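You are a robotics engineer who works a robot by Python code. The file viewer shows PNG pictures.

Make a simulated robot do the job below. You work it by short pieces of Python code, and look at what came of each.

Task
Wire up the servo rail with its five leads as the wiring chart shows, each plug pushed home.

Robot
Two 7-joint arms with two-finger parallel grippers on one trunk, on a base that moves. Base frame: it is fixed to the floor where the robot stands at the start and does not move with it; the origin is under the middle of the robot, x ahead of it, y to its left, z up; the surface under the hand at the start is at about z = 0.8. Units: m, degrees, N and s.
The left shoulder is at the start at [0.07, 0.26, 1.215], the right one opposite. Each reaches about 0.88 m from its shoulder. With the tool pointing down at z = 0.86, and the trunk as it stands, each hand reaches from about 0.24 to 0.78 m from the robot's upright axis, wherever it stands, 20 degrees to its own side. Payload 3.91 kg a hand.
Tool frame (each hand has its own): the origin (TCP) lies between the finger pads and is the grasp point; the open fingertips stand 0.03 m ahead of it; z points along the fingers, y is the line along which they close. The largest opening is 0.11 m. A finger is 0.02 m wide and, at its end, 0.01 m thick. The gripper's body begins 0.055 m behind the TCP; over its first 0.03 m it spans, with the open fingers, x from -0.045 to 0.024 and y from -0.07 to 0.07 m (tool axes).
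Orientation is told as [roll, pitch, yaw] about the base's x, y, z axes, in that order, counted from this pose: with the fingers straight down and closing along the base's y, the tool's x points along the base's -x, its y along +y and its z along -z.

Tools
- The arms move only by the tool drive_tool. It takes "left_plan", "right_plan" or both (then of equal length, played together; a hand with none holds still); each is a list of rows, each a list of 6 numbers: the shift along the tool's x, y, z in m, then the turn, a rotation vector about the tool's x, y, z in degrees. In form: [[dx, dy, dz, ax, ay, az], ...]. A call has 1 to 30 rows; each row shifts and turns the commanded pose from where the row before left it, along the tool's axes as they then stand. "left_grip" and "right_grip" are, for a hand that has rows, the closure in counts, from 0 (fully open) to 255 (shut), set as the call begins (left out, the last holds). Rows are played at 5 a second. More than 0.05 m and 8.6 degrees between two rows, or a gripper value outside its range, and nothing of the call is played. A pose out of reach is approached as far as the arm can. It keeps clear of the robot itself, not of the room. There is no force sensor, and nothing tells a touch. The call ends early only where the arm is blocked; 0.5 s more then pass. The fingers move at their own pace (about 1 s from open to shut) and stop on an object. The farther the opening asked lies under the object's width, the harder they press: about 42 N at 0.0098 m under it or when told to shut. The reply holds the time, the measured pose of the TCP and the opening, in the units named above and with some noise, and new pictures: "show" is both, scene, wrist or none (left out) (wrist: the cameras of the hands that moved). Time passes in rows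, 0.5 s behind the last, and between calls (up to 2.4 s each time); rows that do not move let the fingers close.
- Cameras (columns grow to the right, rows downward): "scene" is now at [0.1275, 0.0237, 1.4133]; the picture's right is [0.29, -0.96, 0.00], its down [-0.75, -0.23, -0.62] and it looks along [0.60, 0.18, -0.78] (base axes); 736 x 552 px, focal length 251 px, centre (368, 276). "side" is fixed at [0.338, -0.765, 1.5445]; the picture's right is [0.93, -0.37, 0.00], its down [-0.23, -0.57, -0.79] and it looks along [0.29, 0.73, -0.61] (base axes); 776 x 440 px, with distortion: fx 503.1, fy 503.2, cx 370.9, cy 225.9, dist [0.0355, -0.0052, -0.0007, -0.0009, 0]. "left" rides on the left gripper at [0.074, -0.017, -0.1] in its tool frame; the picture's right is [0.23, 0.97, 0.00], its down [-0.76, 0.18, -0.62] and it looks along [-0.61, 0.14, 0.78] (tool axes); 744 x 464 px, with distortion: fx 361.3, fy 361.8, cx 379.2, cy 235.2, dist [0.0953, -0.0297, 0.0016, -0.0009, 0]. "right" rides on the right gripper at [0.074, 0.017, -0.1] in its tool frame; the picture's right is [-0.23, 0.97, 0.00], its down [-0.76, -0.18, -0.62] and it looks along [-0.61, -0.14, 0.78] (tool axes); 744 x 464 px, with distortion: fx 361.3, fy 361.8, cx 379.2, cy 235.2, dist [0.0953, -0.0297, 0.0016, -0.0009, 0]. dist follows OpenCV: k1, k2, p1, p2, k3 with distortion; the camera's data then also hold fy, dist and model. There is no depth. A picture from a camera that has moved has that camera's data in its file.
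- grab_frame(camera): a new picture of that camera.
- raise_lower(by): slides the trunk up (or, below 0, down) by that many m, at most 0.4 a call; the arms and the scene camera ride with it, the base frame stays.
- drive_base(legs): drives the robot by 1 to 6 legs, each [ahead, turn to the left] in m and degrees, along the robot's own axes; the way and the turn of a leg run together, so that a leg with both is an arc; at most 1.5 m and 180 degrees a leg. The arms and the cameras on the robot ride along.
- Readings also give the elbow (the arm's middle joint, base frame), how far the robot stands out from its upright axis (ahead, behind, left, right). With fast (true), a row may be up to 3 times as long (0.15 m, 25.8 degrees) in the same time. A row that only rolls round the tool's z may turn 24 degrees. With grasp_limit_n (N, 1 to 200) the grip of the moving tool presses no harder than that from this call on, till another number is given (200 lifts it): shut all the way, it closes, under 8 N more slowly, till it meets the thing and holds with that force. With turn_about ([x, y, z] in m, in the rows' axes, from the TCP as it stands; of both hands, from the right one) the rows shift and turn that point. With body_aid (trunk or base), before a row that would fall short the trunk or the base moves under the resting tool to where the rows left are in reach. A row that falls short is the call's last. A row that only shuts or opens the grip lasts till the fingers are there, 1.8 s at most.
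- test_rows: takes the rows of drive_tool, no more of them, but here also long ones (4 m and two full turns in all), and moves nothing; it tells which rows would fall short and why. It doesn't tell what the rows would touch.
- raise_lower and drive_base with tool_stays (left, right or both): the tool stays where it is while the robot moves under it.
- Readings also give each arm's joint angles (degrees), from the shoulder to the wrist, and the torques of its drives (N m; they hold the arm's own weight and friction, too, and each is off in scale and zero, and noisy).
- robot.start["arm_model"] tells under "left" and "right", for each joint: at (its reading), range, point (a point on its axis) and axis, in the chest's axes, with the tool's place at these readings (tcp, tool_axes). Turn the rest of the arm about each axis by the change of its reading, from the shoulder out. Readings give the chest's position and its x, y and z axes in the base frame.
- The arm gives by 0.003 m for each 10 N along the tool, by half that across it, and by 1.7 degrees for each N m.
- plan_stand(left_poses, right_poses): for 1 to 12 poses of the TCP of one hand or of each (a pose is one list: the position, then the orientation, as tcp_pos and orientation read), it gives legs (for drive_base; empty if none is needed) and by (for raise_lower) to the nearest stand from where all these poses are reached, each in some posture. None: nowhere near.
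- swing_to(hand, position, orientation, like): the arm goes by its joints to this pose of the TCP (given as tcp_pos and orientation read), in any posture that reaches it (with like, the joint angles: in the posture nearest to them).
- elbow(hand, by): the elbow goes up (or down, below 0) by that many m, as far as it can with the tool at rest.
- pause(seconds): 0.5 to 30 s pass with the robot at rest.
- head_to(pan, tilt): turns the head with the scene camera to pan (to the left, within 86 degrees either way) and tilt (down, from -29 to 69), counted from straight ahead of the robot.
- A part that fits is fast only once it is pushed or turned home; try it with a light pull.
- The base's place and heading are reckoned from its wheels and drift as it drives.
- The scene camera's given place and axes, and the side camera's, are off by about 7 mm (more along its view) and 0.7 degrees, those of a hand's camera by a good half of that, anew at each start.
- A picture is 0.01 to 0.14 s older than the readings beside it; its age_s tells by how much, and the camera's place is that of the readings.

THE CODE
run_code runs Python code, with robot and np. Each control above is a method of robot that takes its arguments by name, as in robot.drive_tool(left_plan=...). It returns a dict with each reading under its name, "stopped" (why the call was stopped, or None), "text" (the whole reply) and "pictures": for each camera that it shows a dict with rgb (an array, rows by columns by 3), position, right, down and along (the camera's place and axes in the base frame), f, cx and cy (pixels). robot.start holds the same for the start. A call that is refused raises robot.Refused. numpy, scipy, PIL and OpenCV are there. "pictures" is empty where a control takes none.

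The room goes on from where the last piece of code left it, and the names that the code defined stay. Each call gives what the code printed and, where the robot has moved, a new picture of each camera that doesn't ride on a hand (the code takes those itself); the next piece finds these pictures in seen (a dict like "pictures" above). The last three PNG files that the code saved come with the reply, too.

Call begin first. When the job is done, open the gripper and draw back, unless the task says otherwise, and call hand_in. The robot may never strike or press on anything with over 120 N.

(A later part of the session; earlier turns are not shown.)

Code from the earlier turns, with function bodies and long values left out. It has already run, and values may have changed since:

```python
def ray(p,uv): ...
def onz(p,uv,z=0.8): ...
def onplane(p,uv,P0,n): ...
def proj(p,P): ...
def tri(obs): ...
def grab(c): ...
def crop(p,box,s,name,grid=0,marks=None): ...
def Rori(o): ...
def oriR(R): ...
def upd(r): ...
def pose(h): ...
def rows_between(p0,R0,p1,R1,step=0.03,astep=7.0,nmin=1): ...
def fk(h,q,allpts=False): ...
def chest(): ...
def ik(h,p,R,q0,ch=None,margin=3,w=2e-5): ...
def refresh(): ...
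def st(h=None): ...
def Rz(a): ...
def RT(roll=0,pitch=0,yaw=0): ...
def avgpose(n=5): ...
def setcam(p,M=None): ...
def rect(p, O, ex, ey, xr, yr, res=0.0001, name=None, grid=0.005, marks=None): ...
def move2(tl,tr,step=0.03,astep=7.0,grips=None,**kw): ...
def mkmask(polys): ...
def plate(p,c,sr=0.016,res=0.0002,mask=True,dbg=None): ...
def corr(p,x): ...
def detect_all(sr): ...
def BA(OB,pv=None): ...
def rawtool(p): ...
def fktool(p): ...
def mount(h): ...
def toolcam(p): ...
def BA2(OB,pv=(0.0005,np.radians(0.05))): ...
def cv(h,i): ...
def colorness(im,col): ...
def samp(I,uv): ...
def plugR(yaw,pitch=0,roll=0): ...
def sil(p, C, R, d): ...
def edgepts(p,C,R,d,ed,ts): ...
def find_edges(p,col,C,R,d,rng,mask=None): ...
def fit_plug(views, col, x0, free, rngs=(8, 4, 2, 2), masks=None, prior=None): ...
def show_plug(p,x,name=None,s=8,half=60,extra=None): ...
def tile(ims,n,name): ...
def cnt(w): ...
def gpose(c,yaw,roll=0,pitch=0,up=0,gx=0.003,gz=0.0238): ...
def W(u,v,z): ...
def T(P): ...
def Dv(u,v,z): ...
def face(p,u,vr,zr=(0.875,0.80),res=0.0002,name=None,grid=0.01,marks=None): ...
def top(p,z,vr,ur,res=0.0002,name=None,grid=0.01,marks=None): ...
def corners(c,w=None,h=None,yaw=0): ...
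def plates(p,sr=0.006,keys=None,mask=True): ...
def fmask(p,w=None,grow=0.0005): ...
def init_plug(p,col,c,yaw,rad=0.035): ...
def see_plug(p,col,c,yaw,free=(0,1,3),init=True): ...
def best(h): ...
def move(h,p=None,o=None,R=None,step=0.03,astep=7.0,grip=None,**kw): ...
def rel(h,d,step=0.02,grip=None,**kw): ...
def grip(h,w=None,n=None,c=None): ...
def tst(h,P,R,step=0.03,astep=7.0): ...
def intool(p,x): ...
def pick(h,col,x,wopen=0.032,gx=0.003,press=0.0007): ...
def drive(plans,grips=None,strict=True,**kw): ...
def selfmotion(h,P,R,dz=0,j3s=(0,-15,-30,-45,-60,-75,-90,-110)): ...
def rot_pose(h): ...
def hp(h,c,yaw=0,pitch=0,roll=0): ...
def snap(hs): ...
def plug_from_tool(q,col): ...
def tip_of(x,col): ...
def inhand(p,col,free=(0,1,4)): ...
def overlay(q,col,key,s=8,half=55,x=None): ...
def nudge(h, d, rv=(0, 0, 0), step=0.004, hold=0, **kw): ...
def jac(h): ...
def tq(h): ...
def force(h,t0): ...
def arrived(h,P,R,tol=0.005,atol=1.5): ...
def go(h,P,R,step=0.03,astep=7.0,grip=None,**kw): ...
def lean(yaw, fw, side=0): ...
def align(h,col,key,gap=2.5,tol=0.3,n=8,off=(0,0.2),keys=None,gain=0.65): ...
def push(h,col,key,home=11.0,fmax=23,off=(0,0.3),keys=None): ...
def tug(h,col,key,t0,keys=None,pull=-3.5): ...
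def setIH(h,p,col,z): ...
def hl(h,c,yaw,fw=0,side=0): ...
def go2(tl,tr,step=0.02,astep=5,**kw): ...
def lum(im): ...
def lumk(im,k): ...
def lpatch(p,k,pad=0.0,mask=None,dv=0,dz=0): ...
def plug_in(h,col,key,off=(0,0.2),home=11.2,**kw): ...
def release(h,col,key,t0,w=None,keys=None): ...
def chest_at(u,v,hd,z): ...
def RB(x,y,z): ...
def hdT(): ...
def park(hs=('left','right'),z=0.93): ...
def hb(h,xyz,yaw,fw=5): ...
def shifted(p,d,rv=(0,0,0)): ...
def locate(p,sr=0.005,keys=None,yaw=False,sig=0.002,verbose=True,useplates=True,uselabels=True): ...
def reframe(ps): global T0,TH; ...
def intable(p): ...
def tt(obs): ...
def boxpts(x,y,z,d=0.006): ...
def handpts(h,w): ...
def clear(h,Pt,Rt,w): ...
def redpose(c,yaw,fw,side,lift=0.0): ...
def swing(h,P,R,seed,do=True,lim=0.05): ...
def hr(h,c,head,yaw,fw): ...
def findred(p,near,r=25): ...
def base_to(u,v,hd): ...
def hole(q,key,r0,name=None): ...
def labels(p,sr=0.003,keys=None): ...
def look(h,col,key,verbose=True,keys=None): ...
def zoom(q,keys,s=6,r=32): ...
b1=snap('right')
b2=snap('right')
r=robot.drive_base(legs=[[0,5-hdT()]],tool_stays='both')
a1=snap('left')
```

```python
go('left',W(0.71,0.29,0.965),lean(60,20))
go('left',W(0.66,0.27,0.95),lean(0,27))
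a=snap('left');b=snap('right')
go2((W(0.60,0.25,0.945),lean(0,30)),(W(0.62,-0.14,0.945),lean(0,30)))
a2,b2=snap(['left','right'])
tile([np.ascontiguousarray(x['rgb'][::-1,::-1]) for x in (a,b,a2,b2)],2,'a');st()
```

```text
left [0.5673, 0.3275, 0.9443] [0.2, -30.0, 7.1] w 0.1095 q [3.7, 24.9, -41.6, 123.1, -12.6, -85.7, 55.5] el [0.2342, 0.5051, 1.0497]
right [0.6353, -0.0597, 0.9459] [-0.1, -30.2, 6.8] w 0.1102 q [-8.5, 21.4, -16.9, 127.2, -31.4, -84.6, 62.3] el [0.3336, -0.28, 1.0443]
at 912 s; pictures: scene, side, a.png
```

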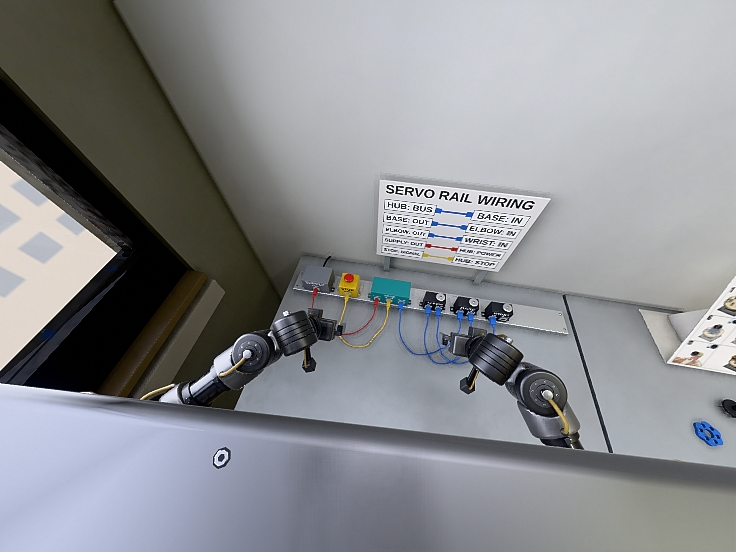

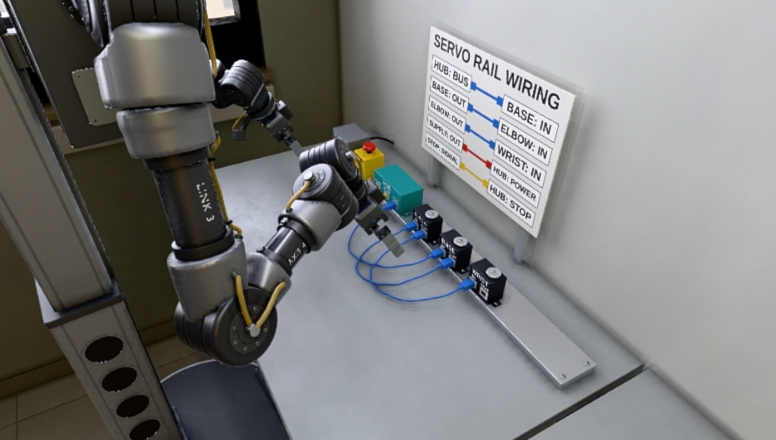

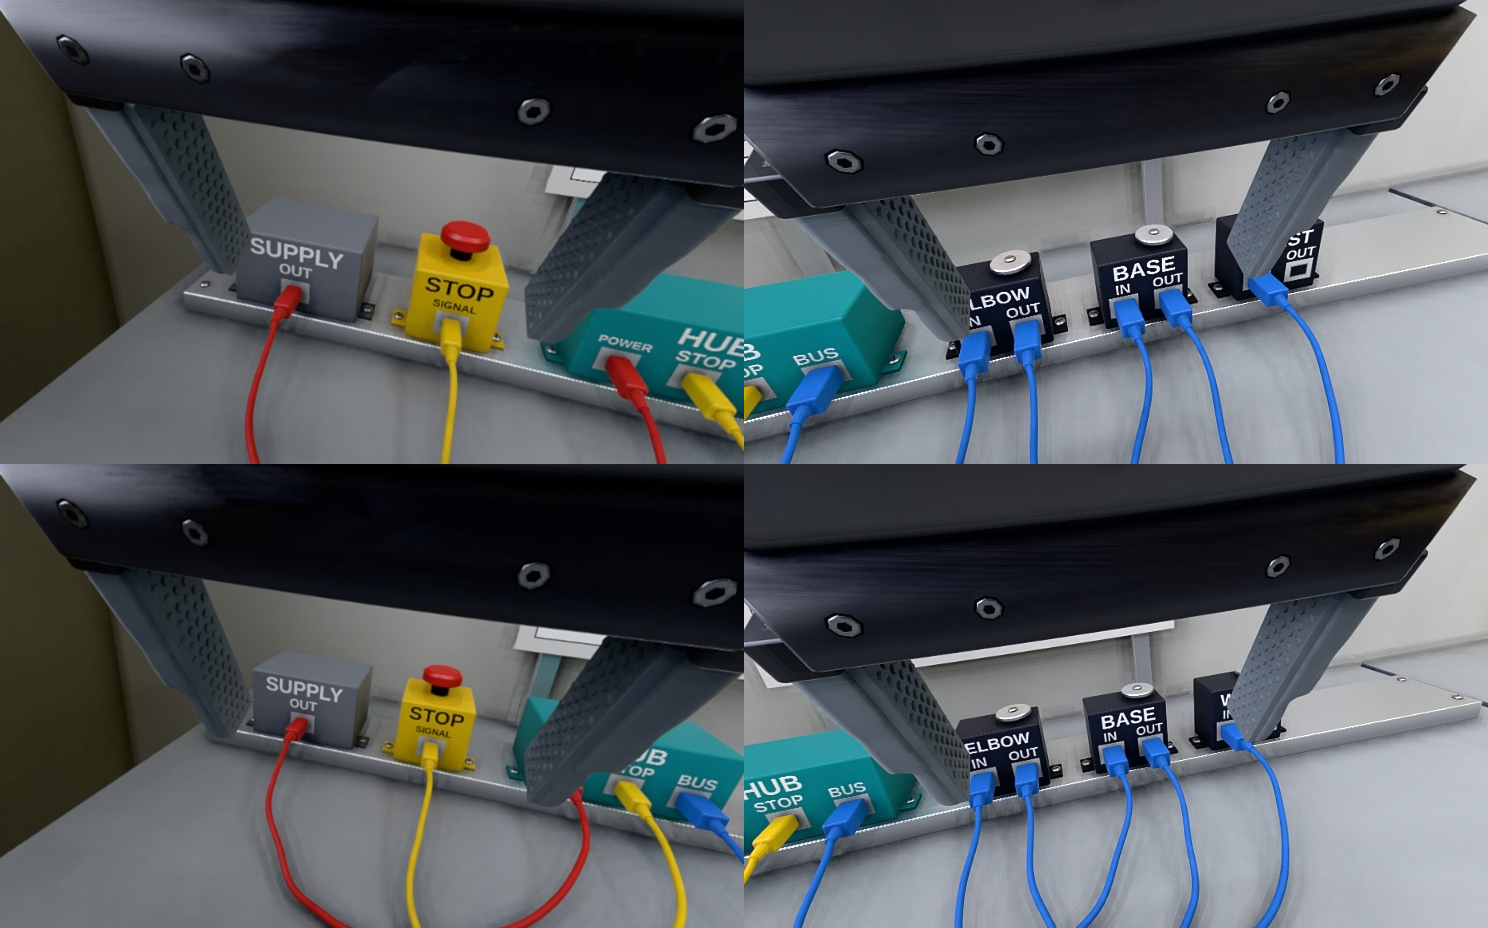

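```python
r=robot.raise_lower(by=0.025);upd(r)
r=robot.drive_base(legs=[[-0.15,0]]);upd(r);print(r['stopped'])
r=robot.pause(seconds=2);upd(r)
s=robot.grab_frame(camera='side')['pictures']['side']['rgb']
c=robot.grab_frame(camera='scene')['pictures']['scene']['rgb']
from PIL import Image
Image.fromarray(s[120:330,280:540]).resize((1300,1050),Image.BICUBIC).save('a.png')
Image.fromarray(c[140:350,290:540]).resize((1250,1050),Image.BICUBIC).save('b.png');st()
```

```text
None
left [0.4221, 0.2975, 0.9683] [0.1, -30.0, 7.1] w 0.1095 q [3.2, 24.2, -40.0, 123.2, -15.3, -85.8, 56.7] el [0.0922, 0.472, 1.0696]
right [0.4914, -0.0899, 0.97] [-0.1, -30.1, 6.9] w 0.1102 q [-8.9, 20.4, -15.5, 127.3, -33.4, -84.7, 62.6] el [0.1872, -0.3061, 1.0638]
at 917 s; pictures: scene, side, a.png, b.png
```

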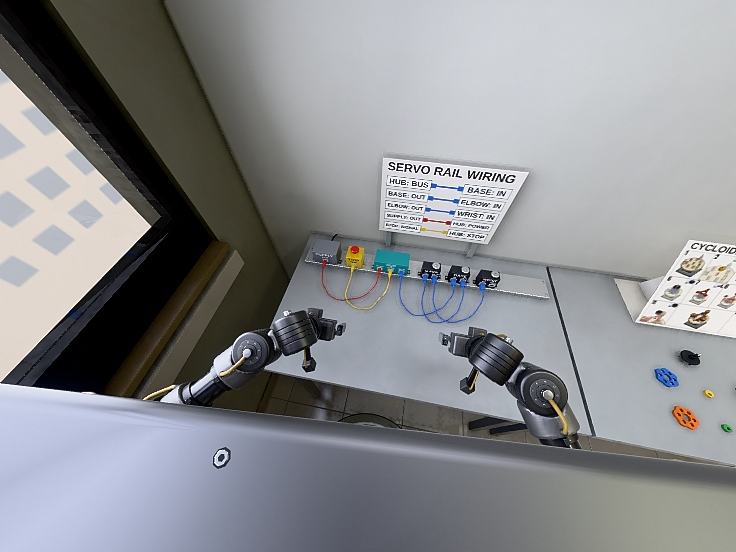

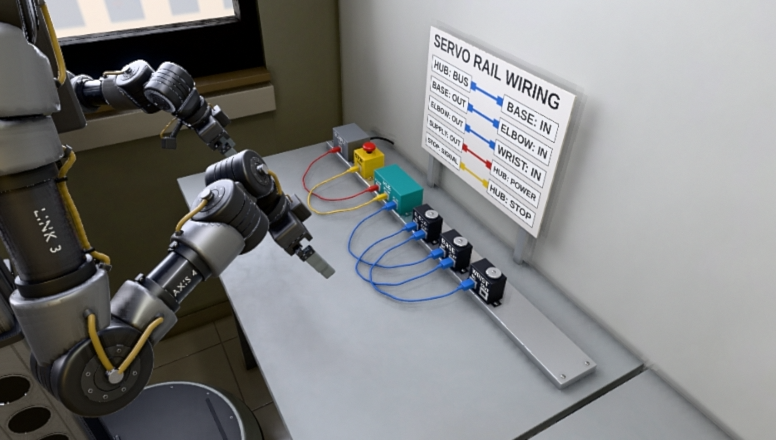

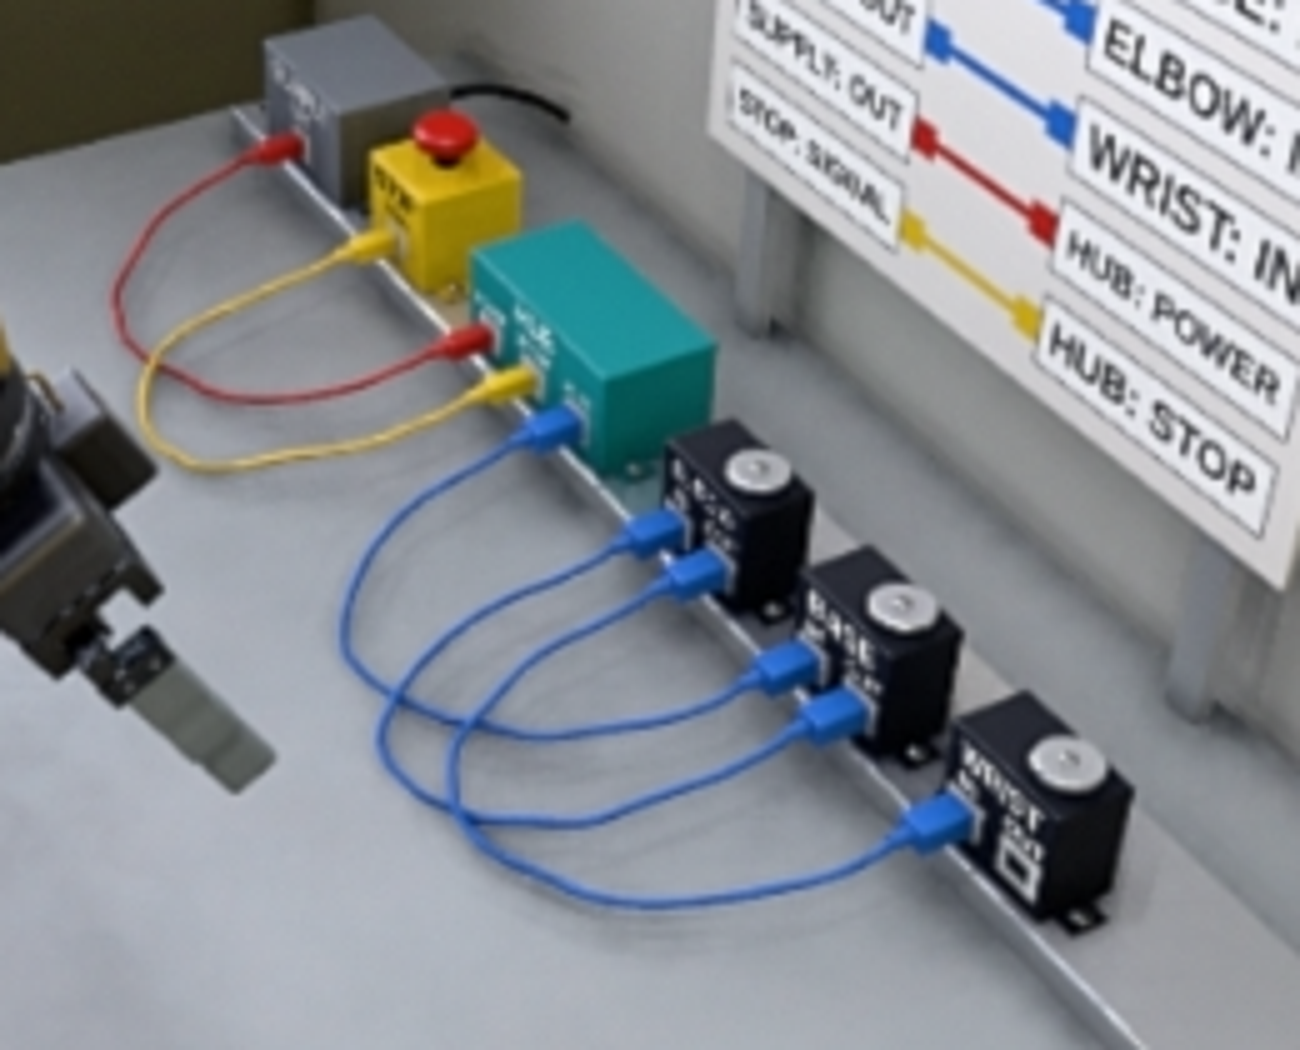

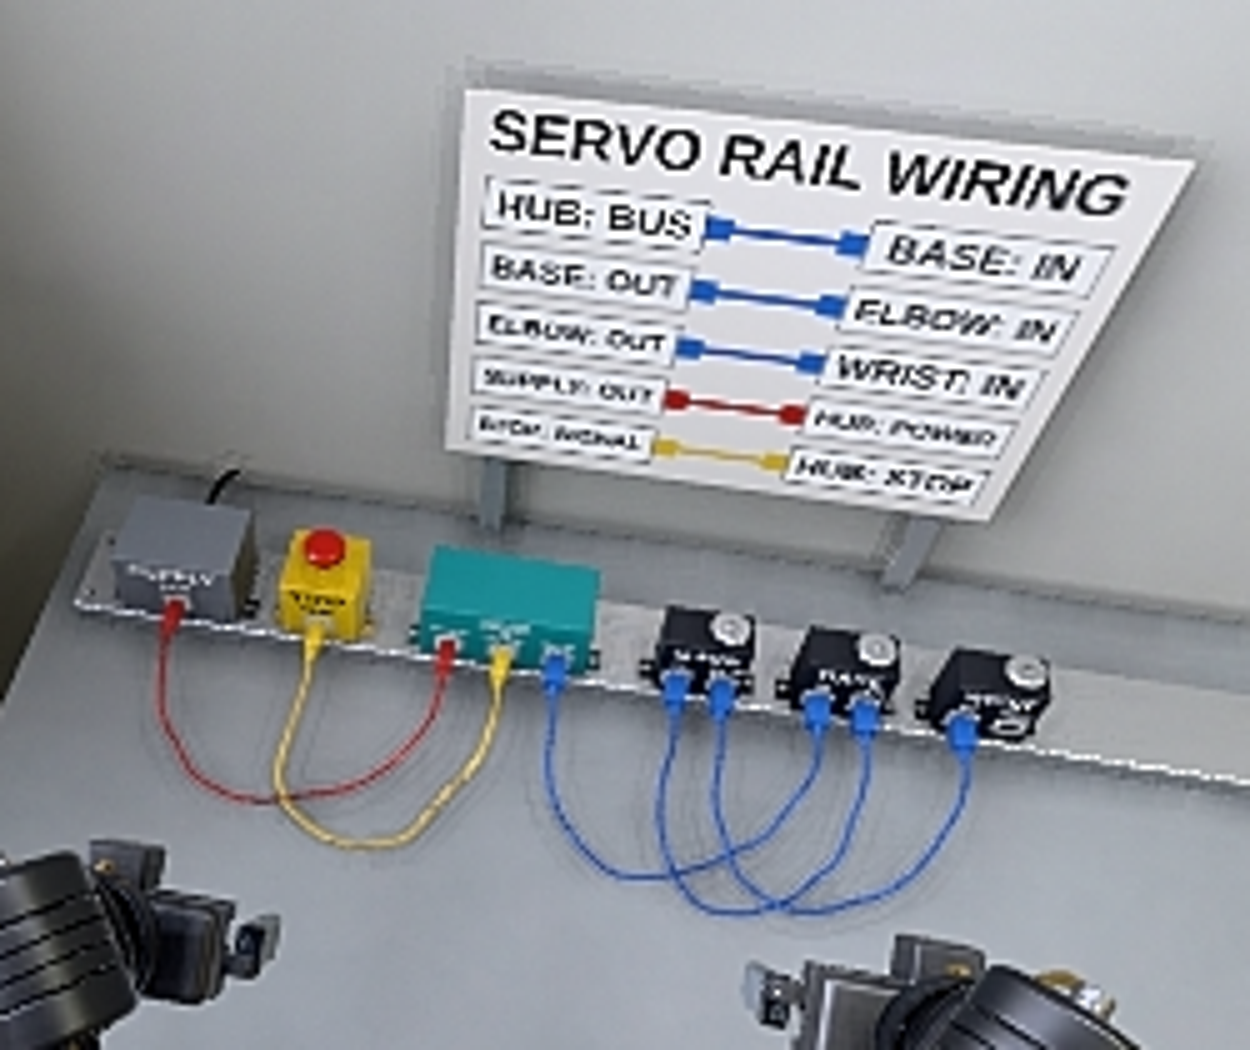

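Request:
hand_in()

```text
Handed in.
```

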